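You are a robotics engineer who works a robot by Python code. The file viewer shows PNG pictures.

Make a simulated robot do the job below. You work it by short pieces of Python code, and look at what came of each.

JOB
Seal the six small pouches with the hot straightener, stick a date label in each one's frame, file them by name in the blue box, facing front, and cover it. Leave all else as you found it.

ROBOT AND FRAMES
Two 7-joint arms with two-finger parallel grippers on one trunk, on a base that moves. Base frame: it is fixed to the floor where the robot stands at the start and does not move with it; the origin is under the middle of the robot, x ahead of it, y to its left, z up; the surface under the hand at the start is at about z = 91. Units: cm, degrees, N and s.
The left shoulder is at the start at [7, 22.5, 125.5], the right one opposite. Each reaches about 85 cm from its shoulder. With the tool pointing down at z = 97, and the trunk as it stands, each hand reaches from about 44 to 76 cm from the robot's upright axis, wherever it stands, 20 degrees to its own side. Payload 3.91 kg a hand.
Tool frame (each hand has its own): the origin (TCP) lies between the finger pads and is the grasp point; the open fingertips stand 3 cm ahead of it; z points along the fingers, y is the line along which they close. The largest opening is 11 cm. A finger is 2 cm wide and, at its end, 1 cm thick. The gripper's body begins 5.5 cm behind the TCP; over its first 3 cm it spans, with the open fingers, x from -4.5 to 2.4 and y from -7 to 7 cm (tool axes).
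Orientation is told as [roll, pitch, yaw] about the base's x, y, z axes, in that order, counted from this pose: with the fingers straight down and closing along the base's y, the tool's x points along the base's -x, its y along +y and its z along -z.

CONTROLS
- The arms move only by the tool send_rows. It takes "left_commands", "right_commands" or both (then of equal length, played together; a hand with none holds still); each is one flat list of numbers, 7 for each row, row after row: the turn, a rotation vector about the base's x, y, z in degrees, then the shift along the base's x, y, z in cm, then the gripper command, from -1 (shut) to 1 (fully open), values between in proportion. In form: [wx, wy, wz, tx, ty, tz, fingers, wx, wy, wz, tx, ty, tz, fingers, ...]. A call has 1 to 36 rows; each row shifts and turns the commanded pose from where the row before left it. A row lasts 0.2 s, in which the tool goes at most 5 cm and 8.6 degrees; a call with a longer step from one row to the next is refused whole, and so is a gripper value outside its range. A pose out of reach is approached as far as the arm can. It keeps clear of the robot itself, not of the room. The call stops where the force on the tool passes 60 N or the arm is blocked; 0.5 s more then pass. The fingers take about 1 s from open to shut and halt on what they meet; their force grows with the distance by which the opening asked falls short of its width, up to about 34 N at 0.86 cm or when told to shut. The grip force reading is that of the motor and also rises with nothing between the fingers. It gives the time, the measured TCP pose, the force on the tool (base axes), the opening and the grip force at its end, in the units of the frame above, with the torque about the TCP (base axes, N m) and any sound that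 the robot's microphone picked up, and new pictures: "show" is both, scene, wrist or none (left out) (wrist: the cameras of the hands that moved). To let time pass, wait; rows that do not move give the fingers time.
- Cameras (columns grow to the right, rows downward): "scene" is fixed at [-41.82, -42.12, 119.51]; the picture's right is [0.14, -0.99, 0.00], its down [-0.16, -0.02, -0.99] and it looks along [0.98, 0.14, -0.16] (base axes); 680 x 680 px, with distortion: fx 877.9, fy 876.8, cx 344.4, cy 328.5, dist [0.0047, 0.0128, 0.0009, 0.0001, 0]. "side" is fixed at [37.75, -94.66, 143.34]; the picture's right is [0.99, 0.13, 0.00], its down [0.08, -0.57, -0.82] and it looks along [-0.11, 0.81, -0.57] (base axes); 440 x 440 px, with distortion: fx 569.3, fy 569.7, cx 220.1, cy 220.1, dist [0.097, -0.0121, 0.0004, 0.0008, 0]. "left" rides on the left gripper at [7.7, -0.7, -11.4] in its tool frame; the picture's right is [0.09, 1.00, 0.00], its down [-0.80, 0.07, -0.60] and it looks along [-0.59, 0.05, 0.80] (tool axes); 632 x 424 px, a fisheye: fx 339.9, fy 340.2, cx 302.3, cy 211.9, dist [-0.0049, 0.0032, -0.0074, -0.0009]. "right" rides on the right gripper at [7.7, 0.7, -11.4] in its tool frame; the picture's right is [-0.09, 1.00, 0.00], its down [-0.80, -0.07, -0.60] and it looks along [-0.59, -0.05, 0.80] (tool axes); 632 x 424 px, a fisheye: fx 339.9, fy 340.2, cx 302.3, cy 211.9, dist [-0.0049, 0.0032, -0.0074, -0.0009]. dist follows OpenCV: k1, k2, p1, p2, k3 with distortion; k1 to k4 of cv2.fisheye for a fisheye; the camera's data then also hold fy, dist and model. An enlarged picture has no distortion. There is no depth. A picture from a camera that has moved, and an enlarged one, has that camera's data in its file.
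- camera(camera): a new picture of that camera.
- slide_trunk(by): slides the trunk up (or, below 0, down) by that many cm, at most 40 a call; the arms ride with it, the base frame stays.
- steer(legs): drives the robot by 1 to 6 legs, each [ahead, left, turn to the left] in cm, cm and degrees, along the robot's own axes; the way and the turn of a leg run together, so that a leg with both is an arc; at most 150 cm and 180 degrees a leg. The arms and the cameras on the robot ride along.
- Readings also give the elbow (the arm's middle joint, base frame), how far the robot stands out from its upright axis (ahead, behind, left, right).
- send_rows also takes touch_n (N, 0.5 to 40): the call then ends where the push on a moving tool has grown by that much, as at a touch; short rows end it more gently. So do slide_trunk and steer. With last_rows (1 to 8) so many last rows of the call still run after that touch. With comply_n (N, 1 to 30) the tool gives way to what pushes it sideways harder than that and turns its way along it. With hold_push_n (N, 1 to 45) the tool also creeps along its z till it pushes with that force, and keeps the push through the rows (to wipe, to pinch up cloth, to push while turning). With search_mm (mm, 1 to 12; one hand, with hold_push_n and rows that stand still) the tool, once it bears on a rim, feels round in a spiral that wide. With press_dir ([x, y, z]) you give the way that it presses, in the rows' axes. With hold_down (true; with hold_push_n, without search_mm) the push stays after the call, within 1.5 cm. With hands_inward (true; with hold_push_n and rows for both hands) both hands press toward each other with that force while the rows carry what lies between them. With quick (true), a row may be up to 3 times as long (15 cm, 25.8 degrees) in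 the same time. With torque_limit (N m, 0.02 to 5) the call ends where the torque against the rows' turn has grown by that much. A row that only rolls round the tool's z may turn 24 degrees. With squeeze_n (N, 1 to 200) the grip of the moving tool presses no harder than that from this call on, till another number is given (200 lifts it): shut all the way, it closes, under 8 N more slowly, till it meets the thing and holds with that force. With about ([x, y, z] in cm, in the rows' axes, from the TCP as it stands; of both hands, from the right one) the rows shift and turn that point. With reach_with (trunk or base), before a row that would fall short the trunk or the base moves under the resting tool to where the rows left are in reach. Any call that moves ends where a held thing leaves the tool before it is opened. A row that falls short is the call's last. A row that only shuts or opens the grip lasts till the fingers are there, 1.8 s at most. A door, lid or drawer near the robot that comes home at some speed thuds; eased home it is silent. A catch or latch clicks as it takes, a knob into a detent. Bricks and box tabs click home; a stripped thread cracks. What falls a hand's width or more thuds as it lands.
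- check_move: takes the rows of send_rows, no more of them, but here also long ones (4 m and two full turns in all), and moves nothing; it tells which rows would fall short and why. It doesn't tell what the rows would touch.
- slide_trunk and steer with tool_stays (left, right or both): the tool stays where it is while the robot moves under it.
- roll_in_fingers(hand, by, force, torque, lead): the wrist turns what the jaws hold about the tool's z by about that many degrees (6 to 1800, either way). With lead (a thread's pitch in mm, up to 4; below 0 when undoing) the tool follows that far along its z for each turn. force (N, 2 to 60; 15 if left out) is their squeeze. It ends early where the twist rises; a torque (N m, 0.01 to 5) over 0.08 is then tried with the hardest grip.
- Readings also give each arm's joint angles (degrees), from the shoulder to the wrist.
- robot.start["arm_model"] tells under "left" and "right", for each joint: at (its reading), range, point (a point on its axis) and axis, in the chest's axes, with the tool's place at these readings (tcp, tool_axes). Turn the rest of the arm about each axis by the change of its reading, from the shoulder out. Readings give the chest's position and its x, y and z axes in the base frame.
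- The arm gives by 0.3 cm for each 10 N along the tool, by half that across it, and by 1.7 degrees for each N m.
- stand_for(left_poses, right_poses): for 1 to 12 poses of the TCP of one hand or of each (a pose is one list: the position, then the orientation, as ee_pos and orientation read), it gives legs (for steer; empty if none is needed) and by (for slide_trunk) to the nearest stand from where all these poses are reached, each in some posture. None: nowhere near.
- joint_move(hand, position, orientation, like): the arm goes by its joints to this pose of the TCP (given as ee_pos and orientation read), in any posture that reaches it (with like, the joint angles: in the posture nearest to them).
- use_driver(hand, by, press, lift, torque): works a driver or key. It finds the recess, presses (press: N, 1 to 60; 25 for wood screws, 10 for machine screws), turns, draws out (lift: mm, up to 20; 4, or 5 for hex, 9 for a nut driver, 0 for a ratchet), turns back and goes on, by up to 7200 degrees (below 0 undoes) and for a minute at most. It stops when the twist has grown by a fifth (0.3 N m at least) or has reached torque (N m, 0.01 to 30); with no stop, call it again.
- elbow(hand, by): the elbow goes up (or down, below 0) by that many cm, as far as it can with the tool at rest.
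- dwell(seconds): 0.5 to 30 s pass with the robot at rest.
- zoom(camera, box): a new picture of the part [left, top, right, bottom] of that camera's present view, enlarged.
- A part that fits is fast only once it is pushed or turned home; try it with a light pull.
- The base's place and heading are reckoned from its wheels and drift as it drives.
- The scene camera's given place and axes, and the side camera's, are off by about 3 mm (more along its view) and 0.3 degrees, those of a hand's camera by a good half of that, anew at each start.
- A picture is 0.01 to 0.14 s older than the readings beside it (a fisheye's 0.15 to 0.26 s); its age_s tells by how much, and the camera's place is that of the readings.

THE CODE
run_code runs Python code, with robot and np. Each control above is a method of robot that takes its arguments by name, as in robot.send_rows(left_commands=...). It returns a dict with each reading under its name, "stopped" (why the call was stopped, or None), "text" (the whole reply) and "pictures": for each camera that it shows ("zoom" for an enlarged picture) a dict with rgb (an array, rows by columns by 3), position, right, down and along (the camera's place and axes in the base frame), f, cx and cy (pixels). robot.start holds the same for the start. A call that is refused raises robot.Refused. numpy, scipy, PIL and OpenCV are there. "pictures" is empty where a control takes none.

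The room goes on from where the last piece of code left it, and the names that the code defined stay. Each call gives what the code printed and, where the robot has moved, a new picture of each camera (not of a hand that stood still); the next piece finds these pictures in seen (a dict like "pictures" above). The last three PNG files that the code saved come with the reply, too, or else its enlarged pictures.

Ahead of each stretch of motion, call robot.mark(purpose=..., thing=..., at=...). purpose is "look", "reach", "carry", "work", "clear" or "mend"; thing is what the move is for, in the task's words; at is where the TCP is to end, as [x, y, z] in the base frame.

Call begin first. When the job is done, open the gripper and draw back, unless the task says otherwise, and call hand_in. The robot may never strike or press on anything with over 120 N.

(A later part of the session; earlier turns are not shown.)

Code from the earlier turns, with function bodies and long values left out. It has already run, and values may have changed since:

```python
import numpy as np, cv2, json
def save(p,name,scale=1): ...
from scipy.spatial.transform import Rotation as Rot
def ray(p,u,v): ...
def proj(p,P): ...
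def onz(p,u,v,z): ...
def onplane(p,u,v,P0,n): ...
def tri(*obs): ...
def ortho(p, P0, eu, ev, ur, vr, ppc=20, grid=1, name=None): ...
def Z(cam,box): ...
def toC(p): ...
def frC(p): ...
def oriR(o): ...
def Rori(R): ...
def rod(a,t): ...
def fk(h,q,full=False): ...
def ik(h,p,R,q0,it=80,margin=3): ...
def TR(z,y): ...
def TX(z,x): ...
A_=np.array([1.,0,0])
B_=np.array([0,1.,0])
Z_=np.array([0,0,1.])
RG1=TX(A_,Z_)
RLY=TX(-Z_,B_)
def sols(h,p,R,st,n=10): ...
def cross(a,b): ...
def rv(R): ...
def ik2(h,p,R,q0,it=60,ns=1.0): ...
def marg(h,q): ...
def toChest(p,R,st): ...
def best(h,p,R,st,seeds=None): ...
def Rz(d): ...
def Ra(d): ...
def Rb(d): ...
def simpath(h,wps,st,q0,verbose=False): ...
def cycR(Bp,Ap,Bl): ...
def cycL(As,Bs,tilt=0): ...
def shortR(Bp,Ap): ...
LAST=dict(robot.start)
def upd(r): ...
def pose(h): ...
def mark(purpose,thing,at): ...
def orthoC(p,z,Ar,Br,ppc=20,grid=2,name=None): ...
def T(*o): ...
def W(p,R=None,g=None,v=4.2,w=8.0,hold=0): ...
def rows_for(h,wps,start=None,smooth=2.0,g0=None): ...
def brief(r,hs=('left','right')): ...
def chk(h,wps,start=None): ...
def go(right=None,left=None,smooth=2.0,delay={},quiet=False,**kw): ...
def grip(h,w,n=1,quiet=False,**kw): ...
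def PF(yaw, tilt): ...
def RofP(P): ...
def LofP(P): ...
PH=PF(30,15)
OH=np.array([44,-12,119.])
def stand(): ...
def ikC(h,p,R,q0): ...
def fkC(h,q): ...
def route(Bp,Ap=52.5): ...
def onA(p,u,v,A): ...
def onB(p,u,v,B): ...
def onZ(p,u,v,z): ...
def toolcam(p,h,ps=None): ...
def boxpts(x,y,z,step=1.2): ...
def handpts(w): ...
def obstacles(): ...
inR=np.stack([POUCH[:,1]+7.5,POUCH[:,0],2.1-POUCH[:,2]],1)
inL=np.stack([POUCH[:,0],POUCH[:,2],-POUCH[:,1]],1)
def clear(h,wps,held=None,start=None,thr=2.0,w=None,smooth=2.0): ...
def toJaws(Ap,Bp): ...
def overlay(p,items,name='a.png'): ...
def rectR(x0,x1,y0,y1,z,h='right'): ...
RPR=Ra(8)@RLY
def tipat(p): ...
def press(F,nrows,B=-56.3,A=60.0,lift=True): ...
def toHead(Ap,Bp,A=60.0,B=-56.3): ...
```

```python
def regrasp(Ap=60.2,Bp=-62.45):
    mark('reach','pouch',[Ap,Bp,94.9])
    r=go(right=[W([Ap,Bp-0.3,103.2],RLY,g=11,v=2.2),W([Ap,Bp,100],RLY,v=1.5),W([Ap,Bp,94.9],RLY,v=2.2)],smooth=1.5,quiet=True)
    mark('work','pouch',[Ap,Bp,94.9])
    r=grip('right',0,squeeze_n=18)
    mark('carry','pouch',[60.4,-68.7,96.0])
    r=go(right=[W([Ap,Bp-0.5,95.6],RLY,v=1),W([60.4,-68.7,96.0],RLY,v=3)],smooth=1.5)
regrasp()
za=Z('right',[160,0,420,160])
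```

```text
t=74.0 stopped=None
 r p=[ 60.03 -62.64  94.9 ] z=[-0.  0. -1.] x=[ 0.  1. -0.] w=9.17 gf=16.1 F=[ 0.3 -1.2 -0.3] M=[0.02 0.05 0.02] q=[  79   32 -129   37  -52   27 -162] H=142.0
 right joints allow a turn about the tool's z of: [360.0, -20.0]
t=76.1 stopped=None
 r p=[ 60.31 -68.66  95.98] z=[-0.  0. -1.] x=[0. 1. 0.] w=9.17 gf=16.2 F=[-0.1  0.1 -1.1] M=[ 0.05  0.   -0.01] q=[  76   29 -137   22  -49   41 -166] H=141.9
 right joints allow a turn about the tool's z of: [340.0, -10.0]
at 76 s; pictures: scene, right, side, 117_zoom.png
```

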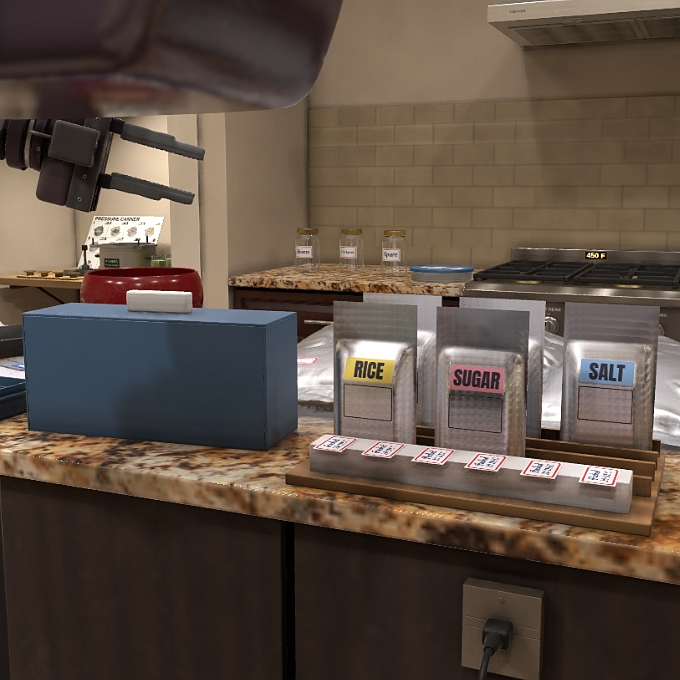

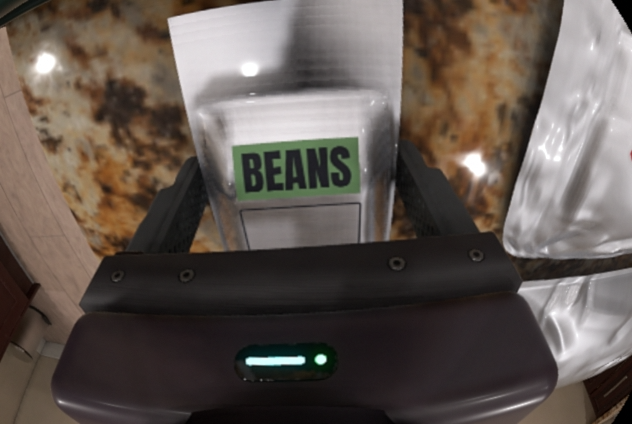

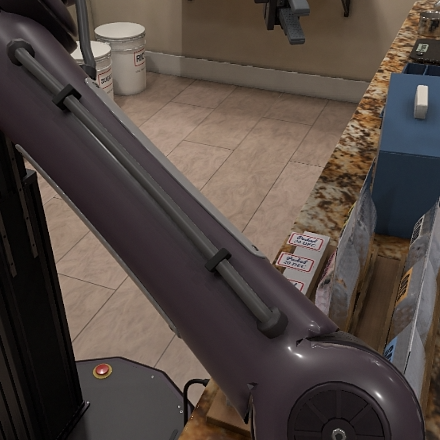

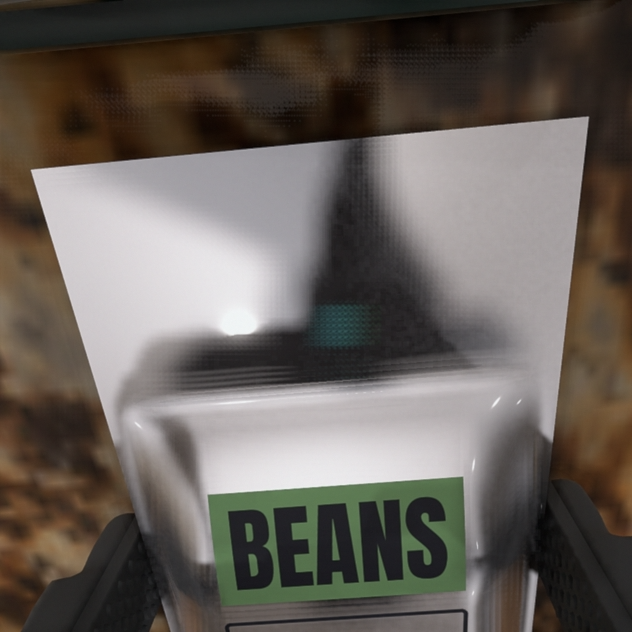

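```python
HP=OH+PH@[0,-7.5,2.1]
def toHand(): return [W([59.5,-68.5,106],RLY),W([55,-55,117],Rz(8)@RLY),W(HP+[1,-6,0.5],Rz(-3)@RofP(PH)),W(HP,RofP(PH),v=3)]
wp=toHand(); c=clear('right',wp,inR,w=9.2); k=chk('right',wp); print(c,k)
if 'every' in k and min(v[0] for v in c[1].values())>0.8:
    mark('carry','BEANS pouch',HP)
    r=go(right=wp)
    za=Z('left',[230,60,390,260])
```

```text
(19, {('held', 'counter'): (1.7, 0), ('held', 'head'): (1.7, 2)}) every row is in reach
t=81.1 stopped=None
 r p=[ 47.93 -18.79 119.21] z=[-0.12  0.22 -0.97] x=[-0.49  0.84  0.25] w=9.17 gf=16.5 F=[-0.5 -0.1 -2.2] M=[ 0.04  0.03 -0.01] q=[ 107   19 -106   94  -67   25 -132] H=141.7
 right joints allow a turn about the tool's z of: [310.0, -70.0]
at 81 s; pictures: scene, right, side, 121_zoom.png
```

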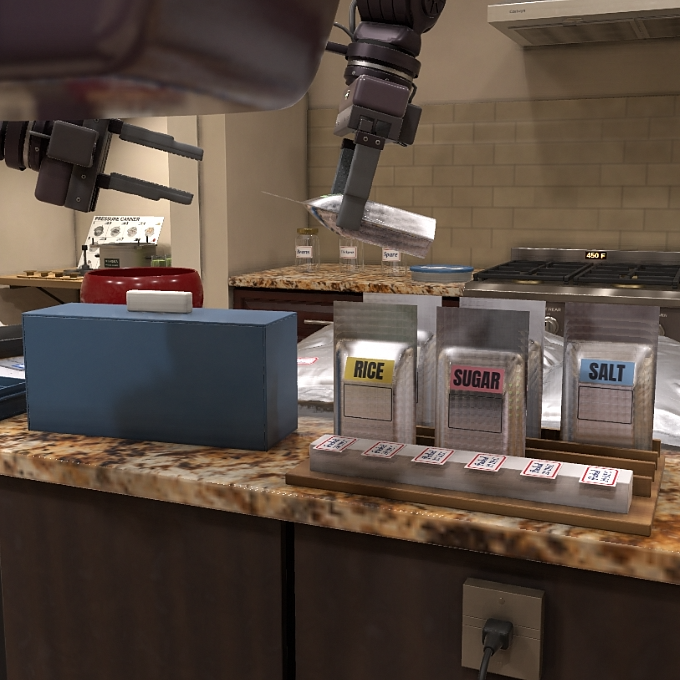

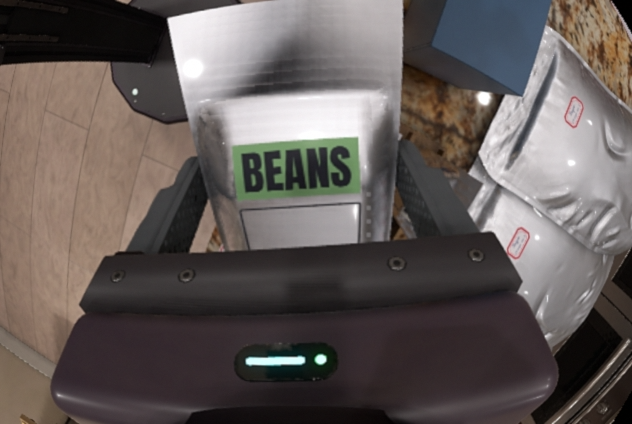

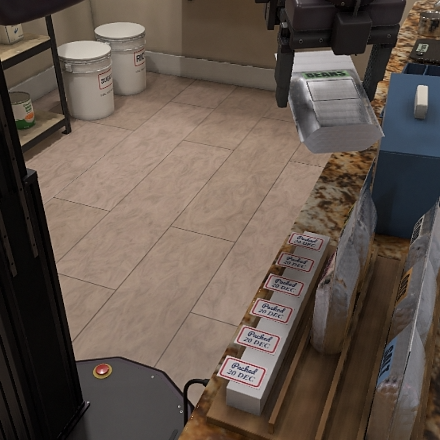

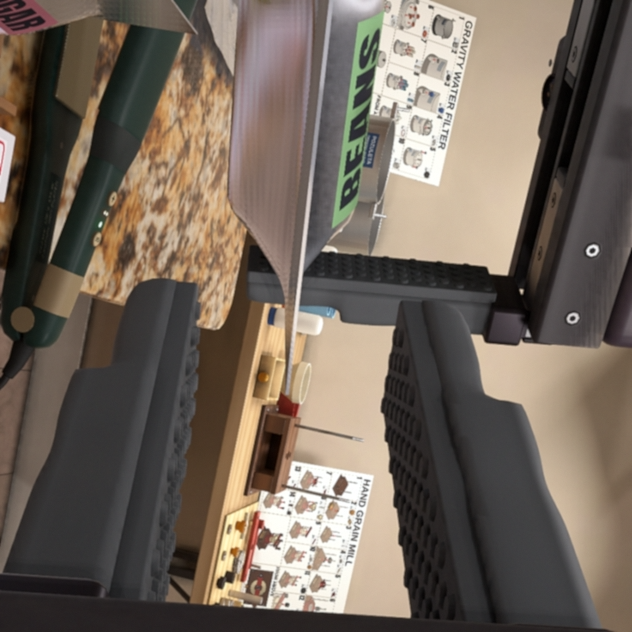

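```python
tl=toolcam(za,'left'); print(onplane(tl,289,396,[-4.6,0,0],A_),onplane(tl,324,0,[0,0,9],Z_),onplane(tl,198,283,[1,0,0],A_),onplane(tl,401,301,[1,0,0],A_))
zb=Z('scene',[170,120,450,280]); zc_=Z('scene',[250,150,363,263]); zd=Z('side',[275,35,395,155])
pR,RR=pose('right'); pL,RL=pose('left'); print(RL.T@(pR+RR@[7.5,0,2.1]-pL))
```

```text
[-4.6   0.37  9.19] [4.27 0.24 9.  ] [ 1.   -1.57  3.21] [1.   1.72 3.17]
[ 0.03 -0.07  9.35]
at 81 s; pictures: 123_zoom.png, 124_zoom.png, 125_zoom.png
```

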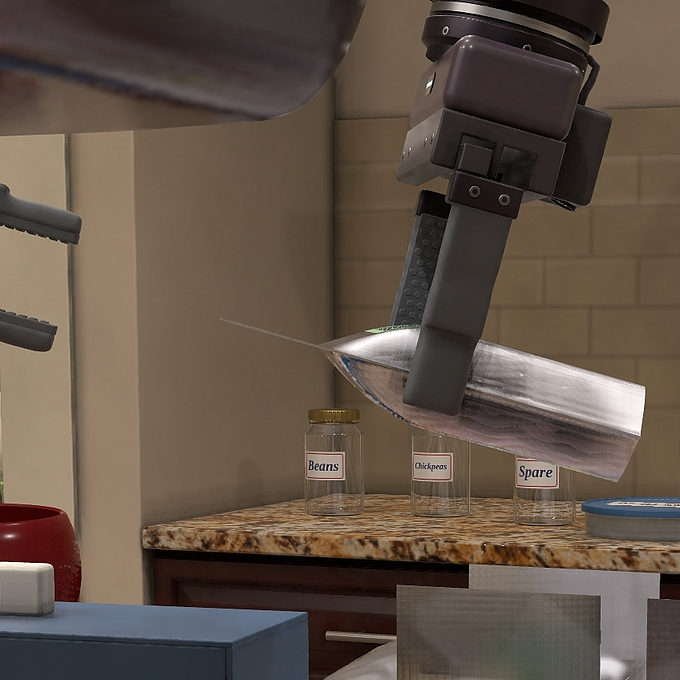

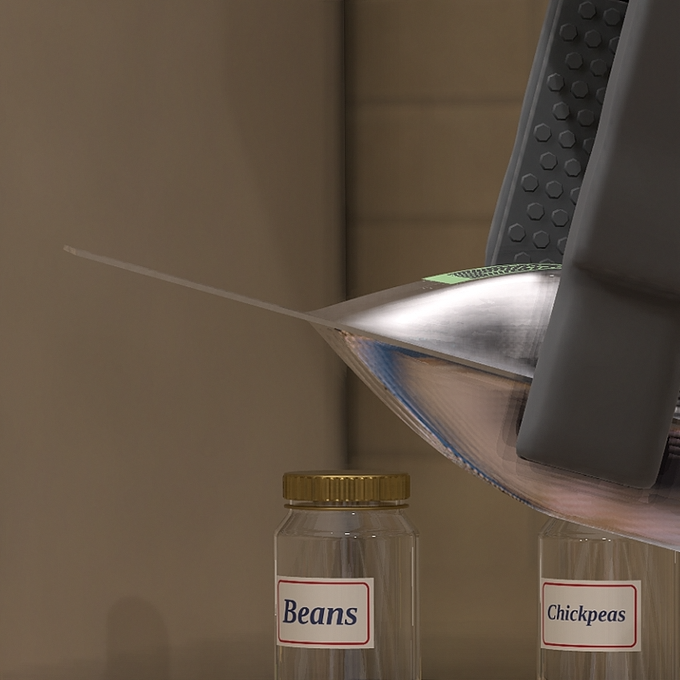

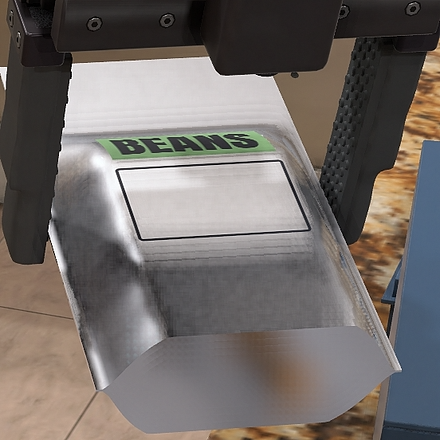

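```python
tgt=pL+RL@[0,0.18,9.25]
mark('reach','BEANS pouch',tgt)
r=go(left=[W(tgt,LofP(PH),g=2.2,v=2.8)])
za=Z('scene',[215,140,365,260])
mark('work','BEANS pouch',tgt)
r=grip('left',0,squeeze_n=200); brief(r)
```

```text
t=82.7 stopped=None
 l p=[ 43.99 -12.07 119.37] z=[ 0.48 -0.84 -0.26] x=[0.87 0.5  0.  ] w=2.21 gf=0.0 F=[-0.4  0.1  0.3] M=[ 0.03  0.02 -0.02] q=[  80   76 -117  132   10    3  -28] H=141.8
 left joints allow a turn about the tool's z of: [150.0, -200.0]
t=84.1 stopped=None
 l p=[ 43.99 -12.25 119.22] z=[ 0.48 -0.84 -0.26] x=[0.87 0.5  0.  ] w=0.08 gf=33.6 F=[-1.4  1.9 -0.3] M=[ 0.14 -0.08 -0.02] q=[  80   76 -117  132   10    2  -28] H=141.8
 left joints allow a turn about the tool's z of: [150.0, -200.0]
t=84.1 stopped=None
 l p=[ 43.99 -12.25 119.22] z=[ 0.48 -0.84 -0.26] x=[0.87 0.5  0.  ] w=0.08 gf=33.6 F=[-1.4  1.9 -0.3] M=[ 0.14 -0.08 -0.02] q=[  80   76 -117  132   10    2  -28]
 r p=[ 48.08 -18.8  119.03] z=[-0.13  0.22 -0.97] x=[-0.49  0.84  0.25] w=9.17 gf=16.3 F=[ 0.7 -2.4 -1.8] M=[-0.1   0.08  0.07] q=[ 107   18 -106   93  -67   25 -132] H=141.8
 left joints allow a turn about the tool's z of: [150.0, -200.0]
at 84 s; pictures: scene, left, side, 127_zoom.png
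```

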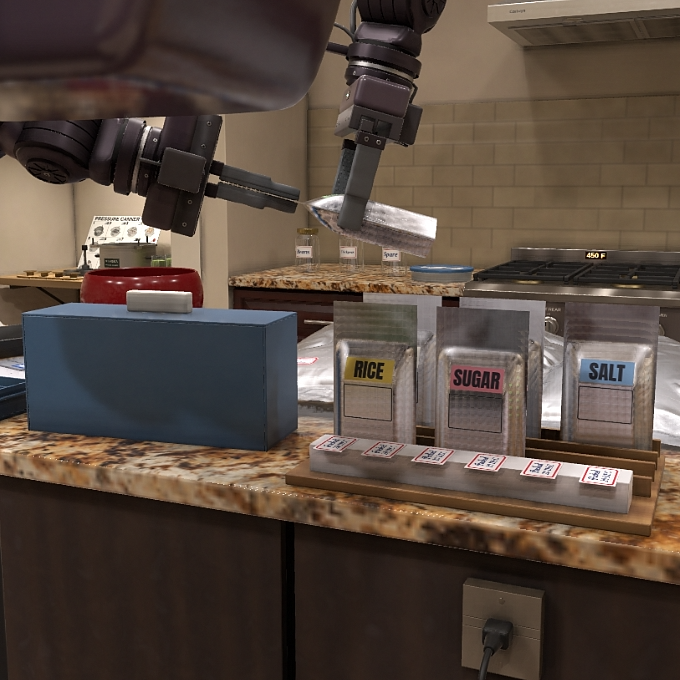

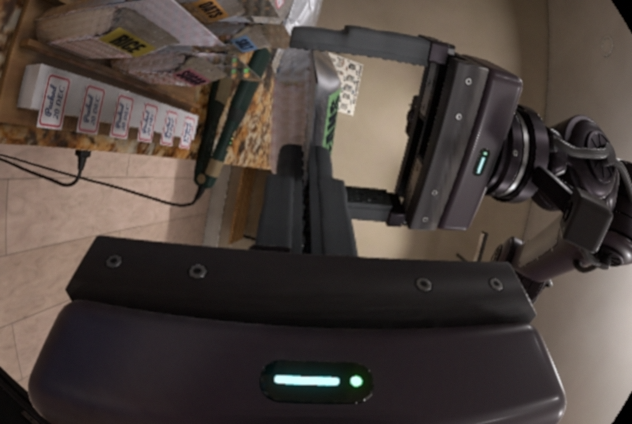

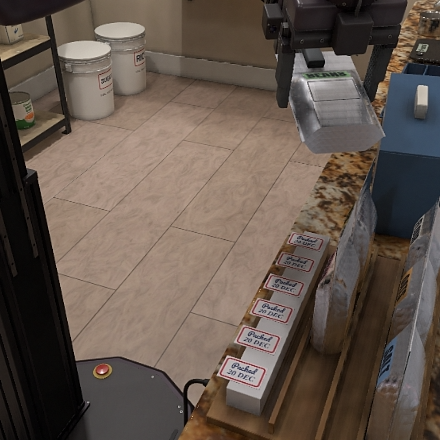

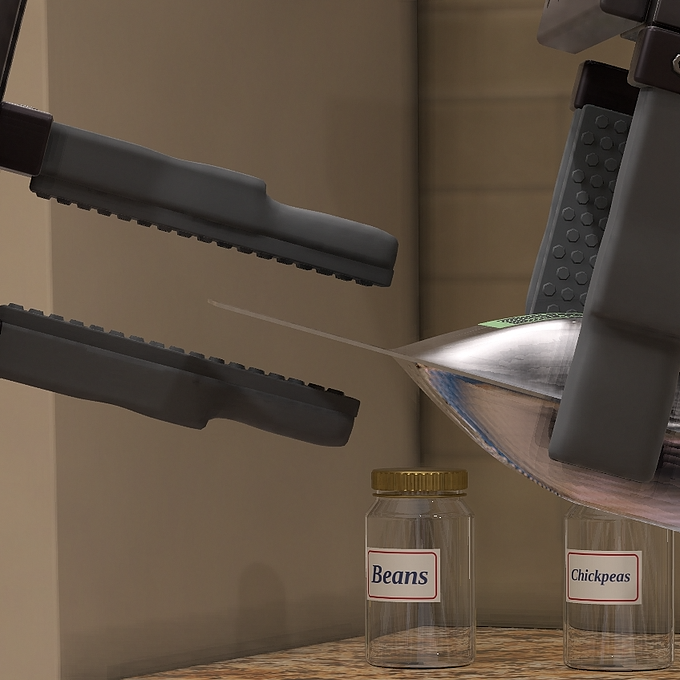

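```python
from scipy.spatial import cKDTree
def cloud(h,held=None):
    p,R=pose(h); P=np.vstack(list(handpts(LAST[h+'_grip_width']).values())+([held] if held is not None else [])); return p+P@R.T
def clear2(h,wps,Q,held=None,smooth=2.0,skip=0):
    rows,_=rows_for(h,wps,smooth=smooth); p,R=pose(h); tr=cKDTree(Q); out=[]
    for r in rows:
        p=p+toC(r[3:6]); R=Rot.from_rotvec(toC(np.radians(r[:3]))).as_matrix()@R
        P=np.vstack(list(handpts((r[6]+1)*5.5).values())+([held] if held is not None else []))
        out.append(round(float(tr.query(p+P@R.T)[0].min()),1))
    return out
RLAB=TX(A_,-B_)
mark('clear','BEANS pouch',HP+PH@[0,0,6])
r=grip('right',11,squeeze_n=200); brief(r,['left'])
def toLabel(Bl): return [W(HP+PH@[0,-1,6.5],RofP(PH),g=11,v=3),W([45,-33,124],Rz(50)@Rb(65)@RG1,g=11),W([39,-36,110],Rz(10)@Rb(25)@Ra(35)@RG1,g=2.4),W([37.5,Bl,97],RLAB),W([39.5,Bl,95.1],RLAB,v=2)]
wp=toLabel(-32.7); print(clear('right',wp),chk('right',wp)); print(clear2('right',wp,cloud('left',inL)))
```

```text
t=84.8 stopped=None
 r p=[ 48.01 -18.78 119.03] z=[-0.13  0.22 -0.97] x=[-0.49  0.84  0.25] w=10.97 gf=0.0 F=[-1.4  0.2 -0.2] M=[-0.01  0.02  0.03] q=[ 107   18 -106   93  -67   25 -132] H=141.8
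 right joints allow a turn about the tool's z of: [310.0, -70.0]
t=84.8 stopped=None
 l p=[ 43.95 -12.31 119.24] z=[ 0.48 -0.84 -0.27] x=[ 0.87  0.5  -0.  ] w=0.08 gf=33.8 F=[ 0.9 -0.8  0.5] M=[0.19 0.1  0.01] q=[  80   76 -117  132    9    2  -27] H=141.8
 right joints allow a turn about the tool's z of: [310.0, -70.0]
(33, {('fing', 'rack'): (1.5, 32), ('fing', 'counter'): (1.8, 32)}) right hand would fall short: row 3, 4, 5 (row 3: joint 4 at its end (1 is at the shoulder); short by 8.8 cm and 46.0 degrees; another posture of the arm reaches the last pose; with reach_with the robot looks for a place from which the rows are in reach)
[0.7, 1.5, 3.2, 4.2, 4.3, 4.6, 4.9, 5.2, 5.8, 6.4, 6.7, 6.9, 6.4, 5.9, 5.4, 5.0, 5.0, 5.2, 5.8, 6.5, 7.4, 8.4, 9.3, 10.0, 10.9, 11.9, 13.0, 14.0, 15.1, 16.2, 17.1, 17.6, 17.8]
at 85 s; pictures: scene, right, side
```

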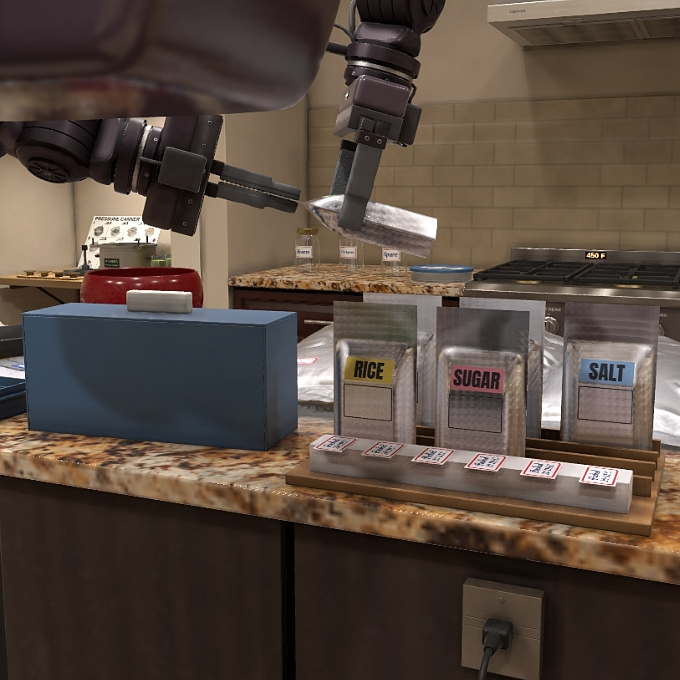

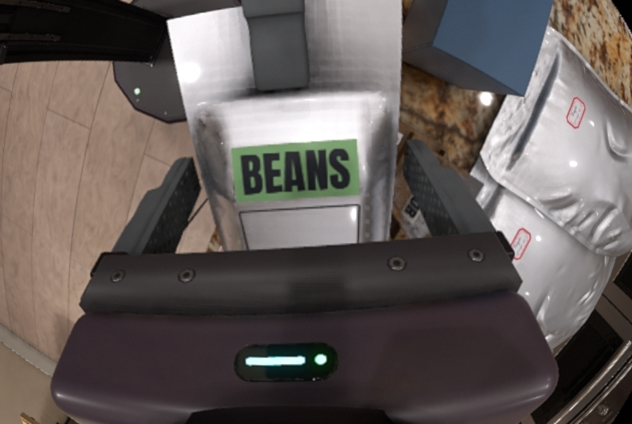

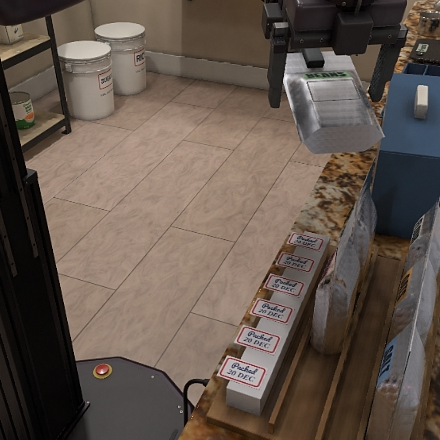

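```python
def appPose(O,P,th=22,up=0.0,du=0.0,dt=0.0,free=3.6):
    u,t,n=P.T; zt=np.cos(np.radians(th))*u-np.sin(np.radians(th))*n
    end=O+P@[2.4+du,-10.2+dt,1.7+up]; return end-(free+3)*zt,TX(zt,-t)
pa,Rapp=appPose(OH,PH,up=1.5); print(pa)
cands={}
cands['a']=[W(HP+PH@[0,-1,6.5],RofP(PH),g=11,v=3),W([46,-36,120],Rz(55)@Rb(80)@RG1,g=11),W([43,-38,108],Rz(20)@Rb(45)@Ra(10)@RG1,g=2.4),W([39,-33,99],Rb(10)@Ra(65)@RG1),W([39.5,-32.7,95.1],RLAB,v=2)]
cands['b']=[W(HP+PH@[0,-1,6.5],RofP(PH),g=11,v=3),W([46,-36,121],Rz(70)@Rb(85)@RG1,g=11),W([42,-38,110],Rz(15)@Rb(70)@RG1,g=2.4),W([40,-34,100],Rb(25)@Ra(50)@RG1),W([39.5,-32.7,95.1],RLAB,v=2)]
back=[W([43.3,-32.7,95.1]),W([42,-32.7,99]),W([40,-30,112],Rz(15)@Rb(10)@RLAB),W(pa+[-2,-2,3],Rapp),W(pa,Rapp)]
txt={}
for k,wp in cands.items():
    print(k,clear('right',wp),chk('right',wp+back),min(clear2('right',wp,cloud('left',inL))[3:]))
q=np.array(LAST['right_joint angles'])
for x in cands['a']+back:
    Rr=x['R'] if x['R'] is not None else Rr
    q,e=ikC('right',x['p'],Rr,q); print(x['p'],q.round(),round(e,1))
```

```text
[ 46.44 -23.66 121.84]
a (33, {('fing', 'rack'): (1.5, 32), ('fing', 'counter'): (1.8, 32)}) right hand would fall short: row 9 (row 9: joint 4 at its end (1 is at the shoulder); short by 4.6 cm and 8.0 degrees; another posture of the arm reaches the last pose; with reach_with the robot looks for a place from which the rows are in reach) 3.5
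b (33, {('fing', 'rack'): (1.5, 32), ('fing', 'counter'): (1.8, 32)}) right hand would fall short: row 9 (row 9: joint 4 at its end (1 is at the shoulder); short by 4.6 cm and 8.0 degrees; another posture of the arm reaches the last pose; with reach_with the robot looks for a place from which the rows are in reach) 3.7
[ 49.22 -21.04 125.11] [ 124.   18. -119.   95.  -56.   41. -129.] 0.0
[ 46. -36. 120.] [ 121.   48. -119.  119.  -66.   13.  -75.] 0.0
[ 43. -38. 108.] [ 57.  79. -99. 135.  -5. -41. -88.] 0.0
[ 39. -33.  99.] [-25.  27. -49. 104.  54.   5. -99.] 0.0
[ 39.5 -32.7  95.1] [-26.  14. -39.  87.  47.  27. -72.] 0.0
[ 43.3 -32.7  95.1] [-21.  13. -38.  85.  45.  24. -72.] 0.0
[ 42.  -32.7  99. ] [-25.  17. -39.  96.  46.  20. -76.] 0.0
[ 40. -30. 112.] [-24.  43. -49. 132.  45. -10. -81.] 0.0
[ 44.44 -25.66 124.84] [-13.  -9.   5. 143. -67. -51. -39.] 0.1
[ 46.44 -23.66 121.84] [ -8.  27. -18. 138. -27. -43. -36.] 0.0
at 85 s; pictures: scene, side
```

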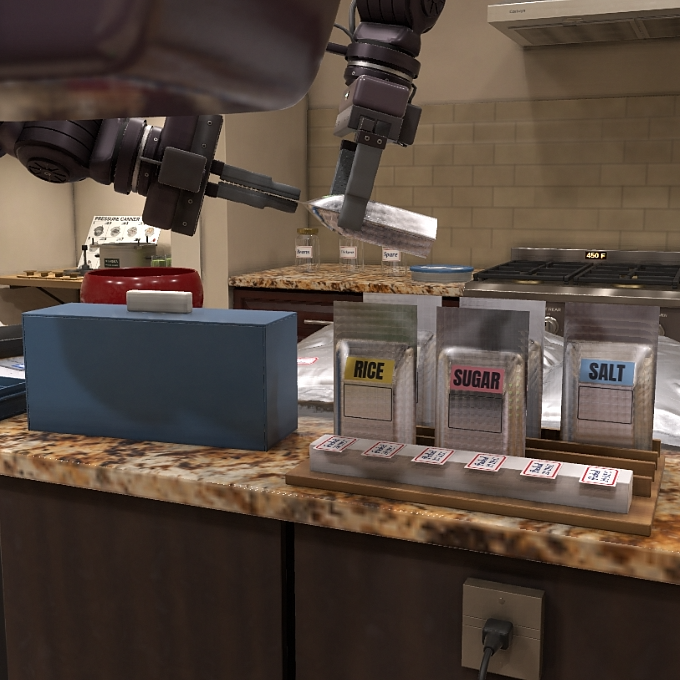

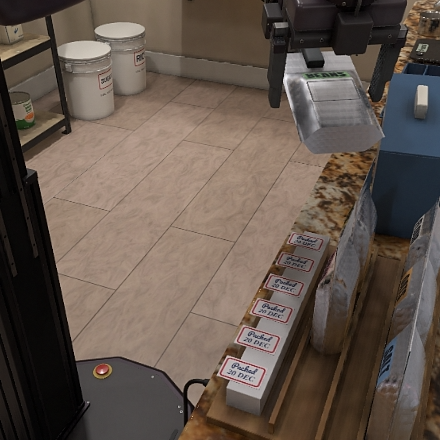

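```python
O2=np.array([46,4,116.5])
pa,Rapp=appPose(O2,PH,up=1.5); print(pa)
back=[W([43.3,-32.7,95.1]),W([42,-32.7,99]),W([41,-24,111],Rz(15)@Rb(10)@RLAB),W(pa+[-2,-1,2],Rapp),W(pa,Rapp)]
wp=cands['a']; k1=chk('right',wp+back); wl=[W(O2,LofP(PH),v=2.5)]; k2=chk('left',wl); c=clear('left',wl,inL,w=0.1,thr=4); print(k1,k2,c)
if 'every' in k1 and 'every' in k2:
    mark('reach','date label',wp[-1]['p'])
    r=go(right=wp,left=wl,delay={'left':7})
    za=Z('right',[220,60,380,240])
```

```text
[ 48.44  -7.66 119.34]
every row is in reach every row is in reach (9, {('held', 'RICEtop'): (3.8, 5)})
t=91.7 stopped=None
 r p=[ 39.42 -32.66  95.27] z=[ 1.   -0.   -0.01] x=[-0. -1. -0.] w=2.45 gf=0.0 F=[ 0.5 -0.4 -0.2] M=[-0.01 -0.    0.  ] q=[ -5  26 -75  81  78   6 -55]
 l p=[ 46.     4.26 116.62] z=[ 0.48 -0.83 -0.27] x=[ 0.87  0.5  -0.  ] w=0.08 gf=34.1 F=[-0.4 -0.4  0.9] M=[ 0.13  0.1  -0.01] q=[  78   92 -114  116    4   33  -29] H=141.9
 left joints allow a turn about the tool's z of: [140.0, -200.0] | right joints allow a turn about the tool's z of: [270.0, -120.0]
at 92 s; pictures: scene, right, left, side, 139_zoom.png
```

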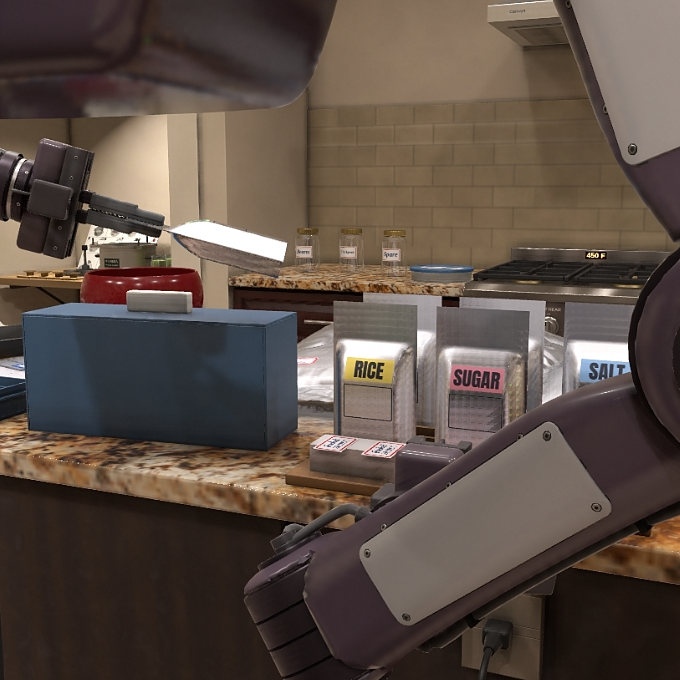

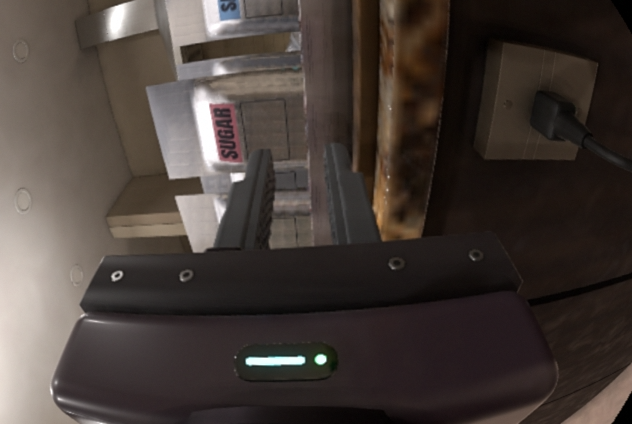

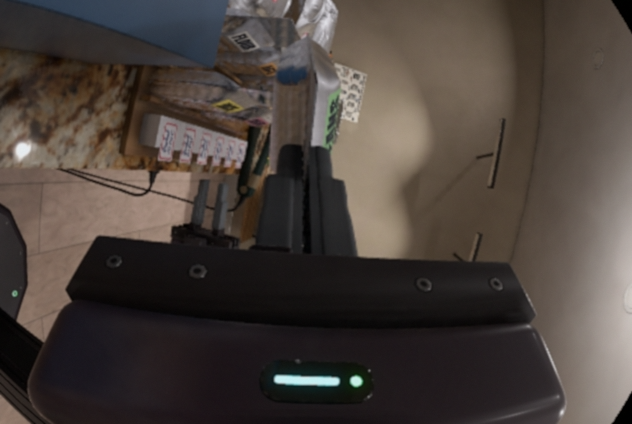

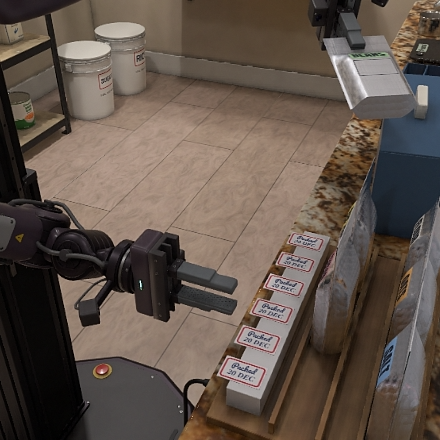

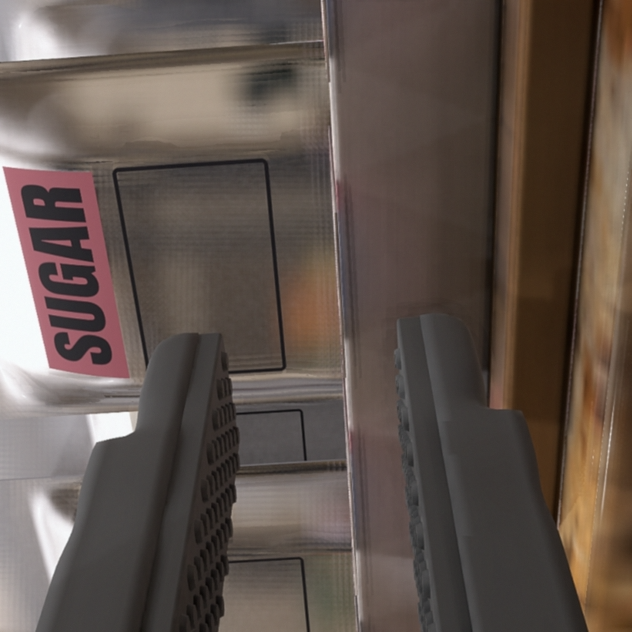

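```python
tr_=toolcam(za,'right'); print(tr_['position'])
print('tips',onplane(tr_,222,334,[1,0,0],A_),onplane(tr_,398,320,[1,0,0],A_))
for uv in [(326,60),(335,220),(344,350),(350,490)]: print(onplane(tr_,*uv,[0,0,5.7],Z_))
zb=Z('side',[190,250,300,360]); zd=Z('left',[140,100,250,240])
```

```text
[  7.63   0.68 -11.6 ]
tips [ 1.   -1.34  2.37] [1.   1.1  2.36]
[3.68 0.35 5.7 ]
[1.25 0.28 5.7 ]
[-1.07  0.24  5.7 ]
[-3.99  0.13  5.7 ]
at 92 s; pictures: 141_zoom.png, 142_zoom.png
```

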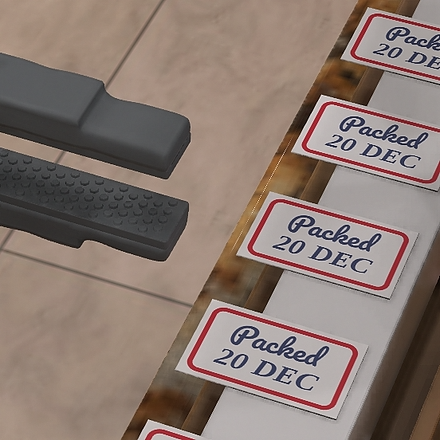

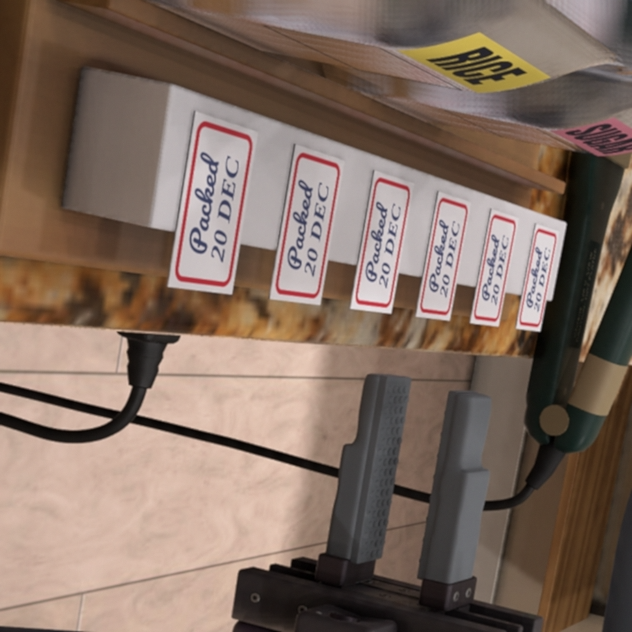

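```python
f1,f2=onZ(zb,188,203,93.95),onZ(zb,167,244,93.95); l1,l2=onZ(zb,270,192,94.88),onZ(zb,237,254,94.88)
print(f1,f2,l1,l2,(l1+l2)/2-(f1+f2)/2, onZ(zb,419,233,94.88),onZ(zb,390,299,94.88), 'bar',onZ(zb,316,190,94.88),onZ(zb,275,300,94.88))
f1,f2=onZ(zd,383,376,93.95),onZ(zd,411,377,93.95); l1,l2=onZ(zd,416,316,94.88),onZ(zd,450,321,94.88)
print(f1,f2,l1,l2,(l1+l2)/2-(f1+f2)/2)
```

```text
[ 42.55 -31.84  93.95] [ 42.61 -33.8   93.95] [ 45.06 -31.34  94.88] [ 45.06 -34.29  94.88] [2.48 0.01 0.93] [ 49.86 -31.32  94.88] [ 49.86 -34.33  94.88] bar [ 46.35 -30.7   94.88] [ 46.75 -35.66  94.88]
[ 42.58 -31.48  93.95] [ 42.58 -33.86  93.95] [ 45.13 -31.44  94.88] [ 45.1  -34.49  94.88] [ 2.53 -0.29  0.93]
at 92 s; pictures: none, as the robot has not moved
```

```python
p0,_=pose('right'); tg=p0+[3.65,-0.05,-0.33]
mark('reach','date label',tg)
r=go(right=[W(tg,RLAB,g=1.6,v=1.5)],smooth=1.5)
mark('work','date label',tg)
r=grip('right',0,squeeze_n=200)
za=Z('side',[215,260,315,360])
r=go(right=[W(pose('right')[0]+[-0.1,0,1.5],RLAB,v=0.3)],smooth=1,touch_n=8)
zb=Z('side',[215,250,315,350])
```

```text
t=92.9 stopped=None
 r p=[ 43.13 -32.62  95.03] z=[ 1. -0.  0.] x=[-0. -1. -0.] w=1.61 gf=0.0 F=[-0.6 -0.1 -0.4] M=[-0.02 -0.01 -0.01] q=[ -5  23 -66  79  70   9 -56] H=141.9
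 right joints allow a turn about the tool's z of: [270.0, -120.0]
t=93.7 stopped=None
 r p=[ 43.1  -32.63  95.04] z=[ 1. -0. -0.] x=[-0. -1. -0.] w=0.00 gf=30.1 F=[ 0.  -0.4  0.5] M=[-0.03 -0.04  0.01] q=[ -5  23 -66  79  70   9 -56] H=141.9
 right joints allow a turn about the tool's z of: [270.0, -120.0]
t=95.3 stopped=None
 r p=[ 42.96 -32.9   96.4 ] z=[ 1.    0.01 -0.  ] x=[ 0.01 -1.   -0.  ] w=0.00 gf=30.2 F=[0.1 0.1 0.7] M=[-0.02 -0.01 -0.03] q=[ -6  26 -66  84  70   8 -58] H=141.9
 right joints allow a turn about the tool's z of: [270.0, -120.0]
at 95 s; pictures: scene, right, side, 145_zoom.png, 147_zoom.png
```

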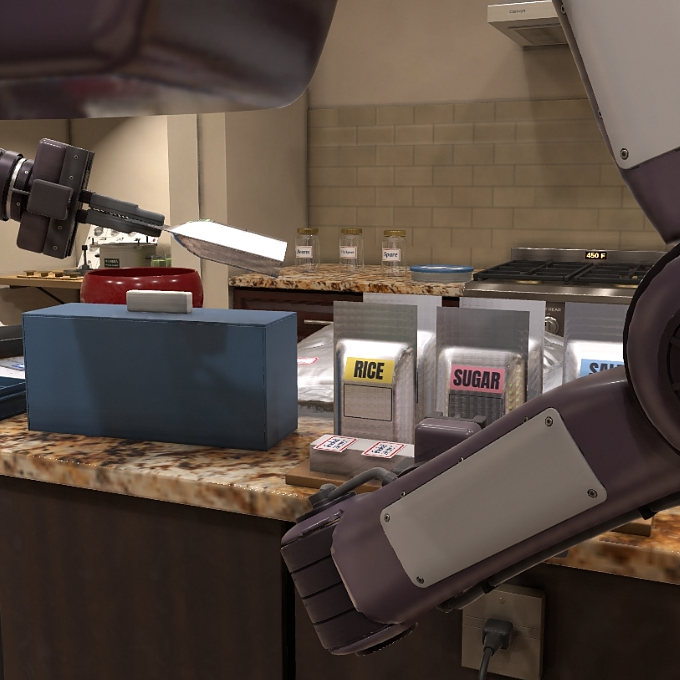

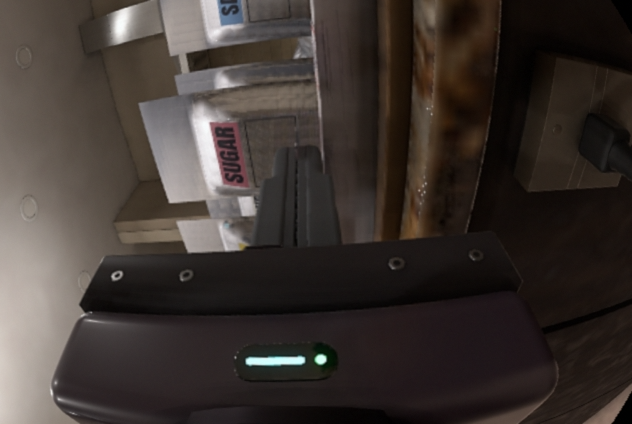

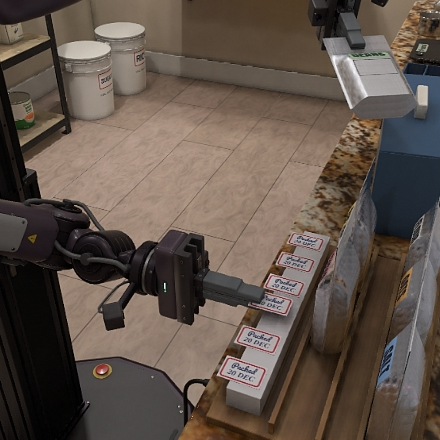

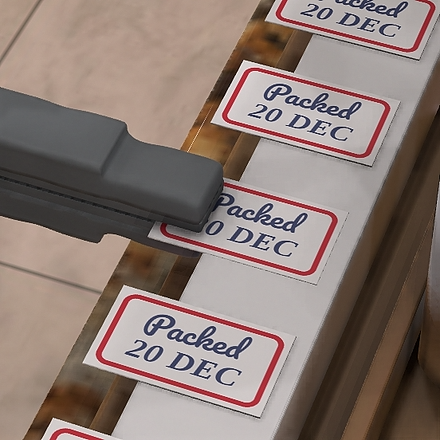

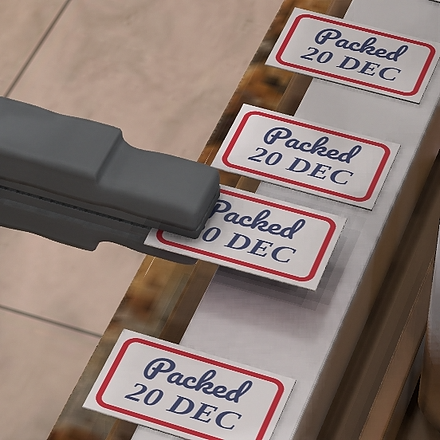

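```python
p0,_=pose('right')
wp=[W(p0+[-1,0,3],RLAB),W([41,-24,111],Rz(15)@Rb(10)@RLAB),W(pa+[-3.5,-2,1.5],Rapp),W(pa,Rapp,v=2)]
LABEL=boxpts((-1.5,1.5),(-0.02,0.02),(1.8,6.6))
print(clear('right',wp,LABEL,w=0.1)); c2=clear2('right',wp,cloud('left',inL),LABEL); print(c2); k=chk('right',wp); print(k)
if 'every' in k and min(c2)>1.0:
    mark('carry','date label',pa)
    r=go(right=wp)
    za=Z('side',[325,20,415,110]); zb=Z('scene',[160,170,300,290])
```

```text
(13, {('fing', 'bar'): (0.7, 0), ('held', 'bar'): (1.8, 0)})
[24.1, 22.6, 19.0, 15.1, 11.4, 7.7, 3.9, 2.4, 1.9, 2.4, 2.2, 1.7, 1.5]
every row is in reach
t=98.3 stopped=None
 r p=[ 48.56  -7.61 119.24] z=[ 0.76  0.54 -0.36] x=[ 0.48 -0.84 -0.25] w=0.00 gf=30.2 F=[ 0.8  0.2 -0.5] M=[-0.04 -0.01 -0.02] q=[ 14  12 -58 117  19 -50 -64] H=142.0
 right joints allow a turn about the tool's z of: [60.0, -270.0]
at 98 s; pictures: scene, right, side, 151_zoom.png, 152_zoom.png
```

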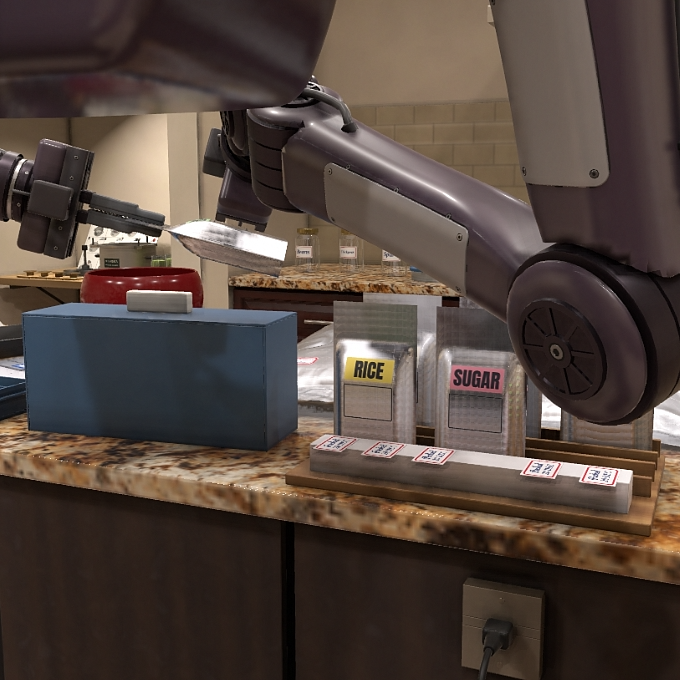

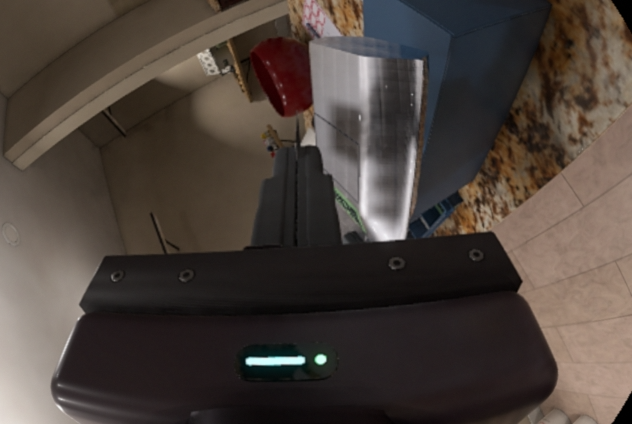

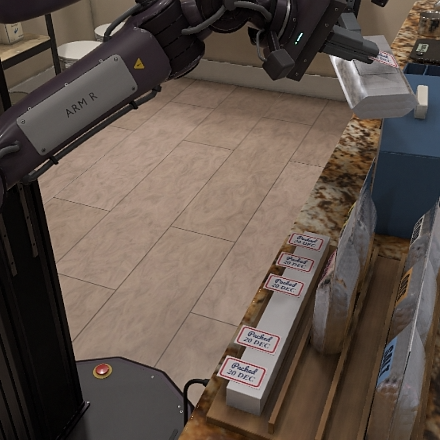

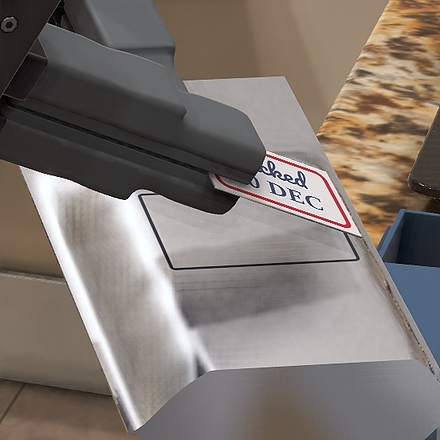

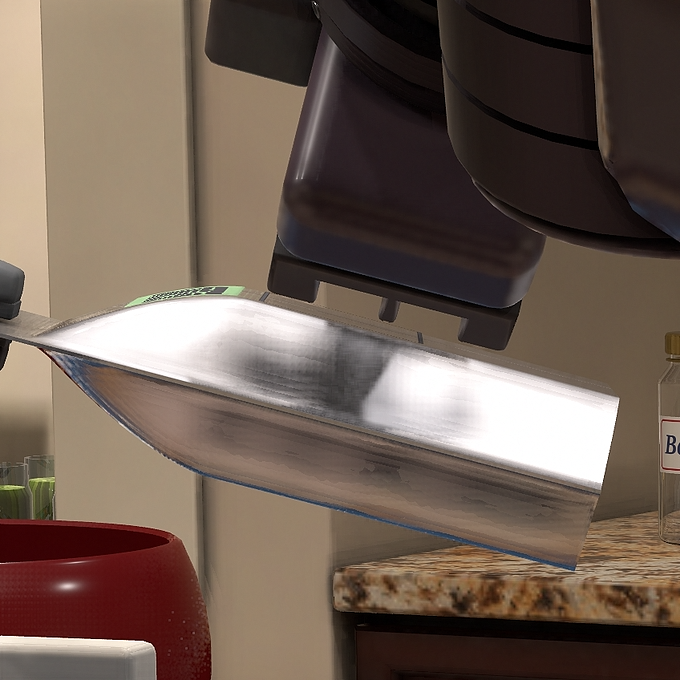

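```python
zl5=Z('left',[290,60,380,150]); zr5=Z('right',[275,85,385,215])
```

```text
at 98 s; pictures: 154_zoom.png, 155_zoom.png
```

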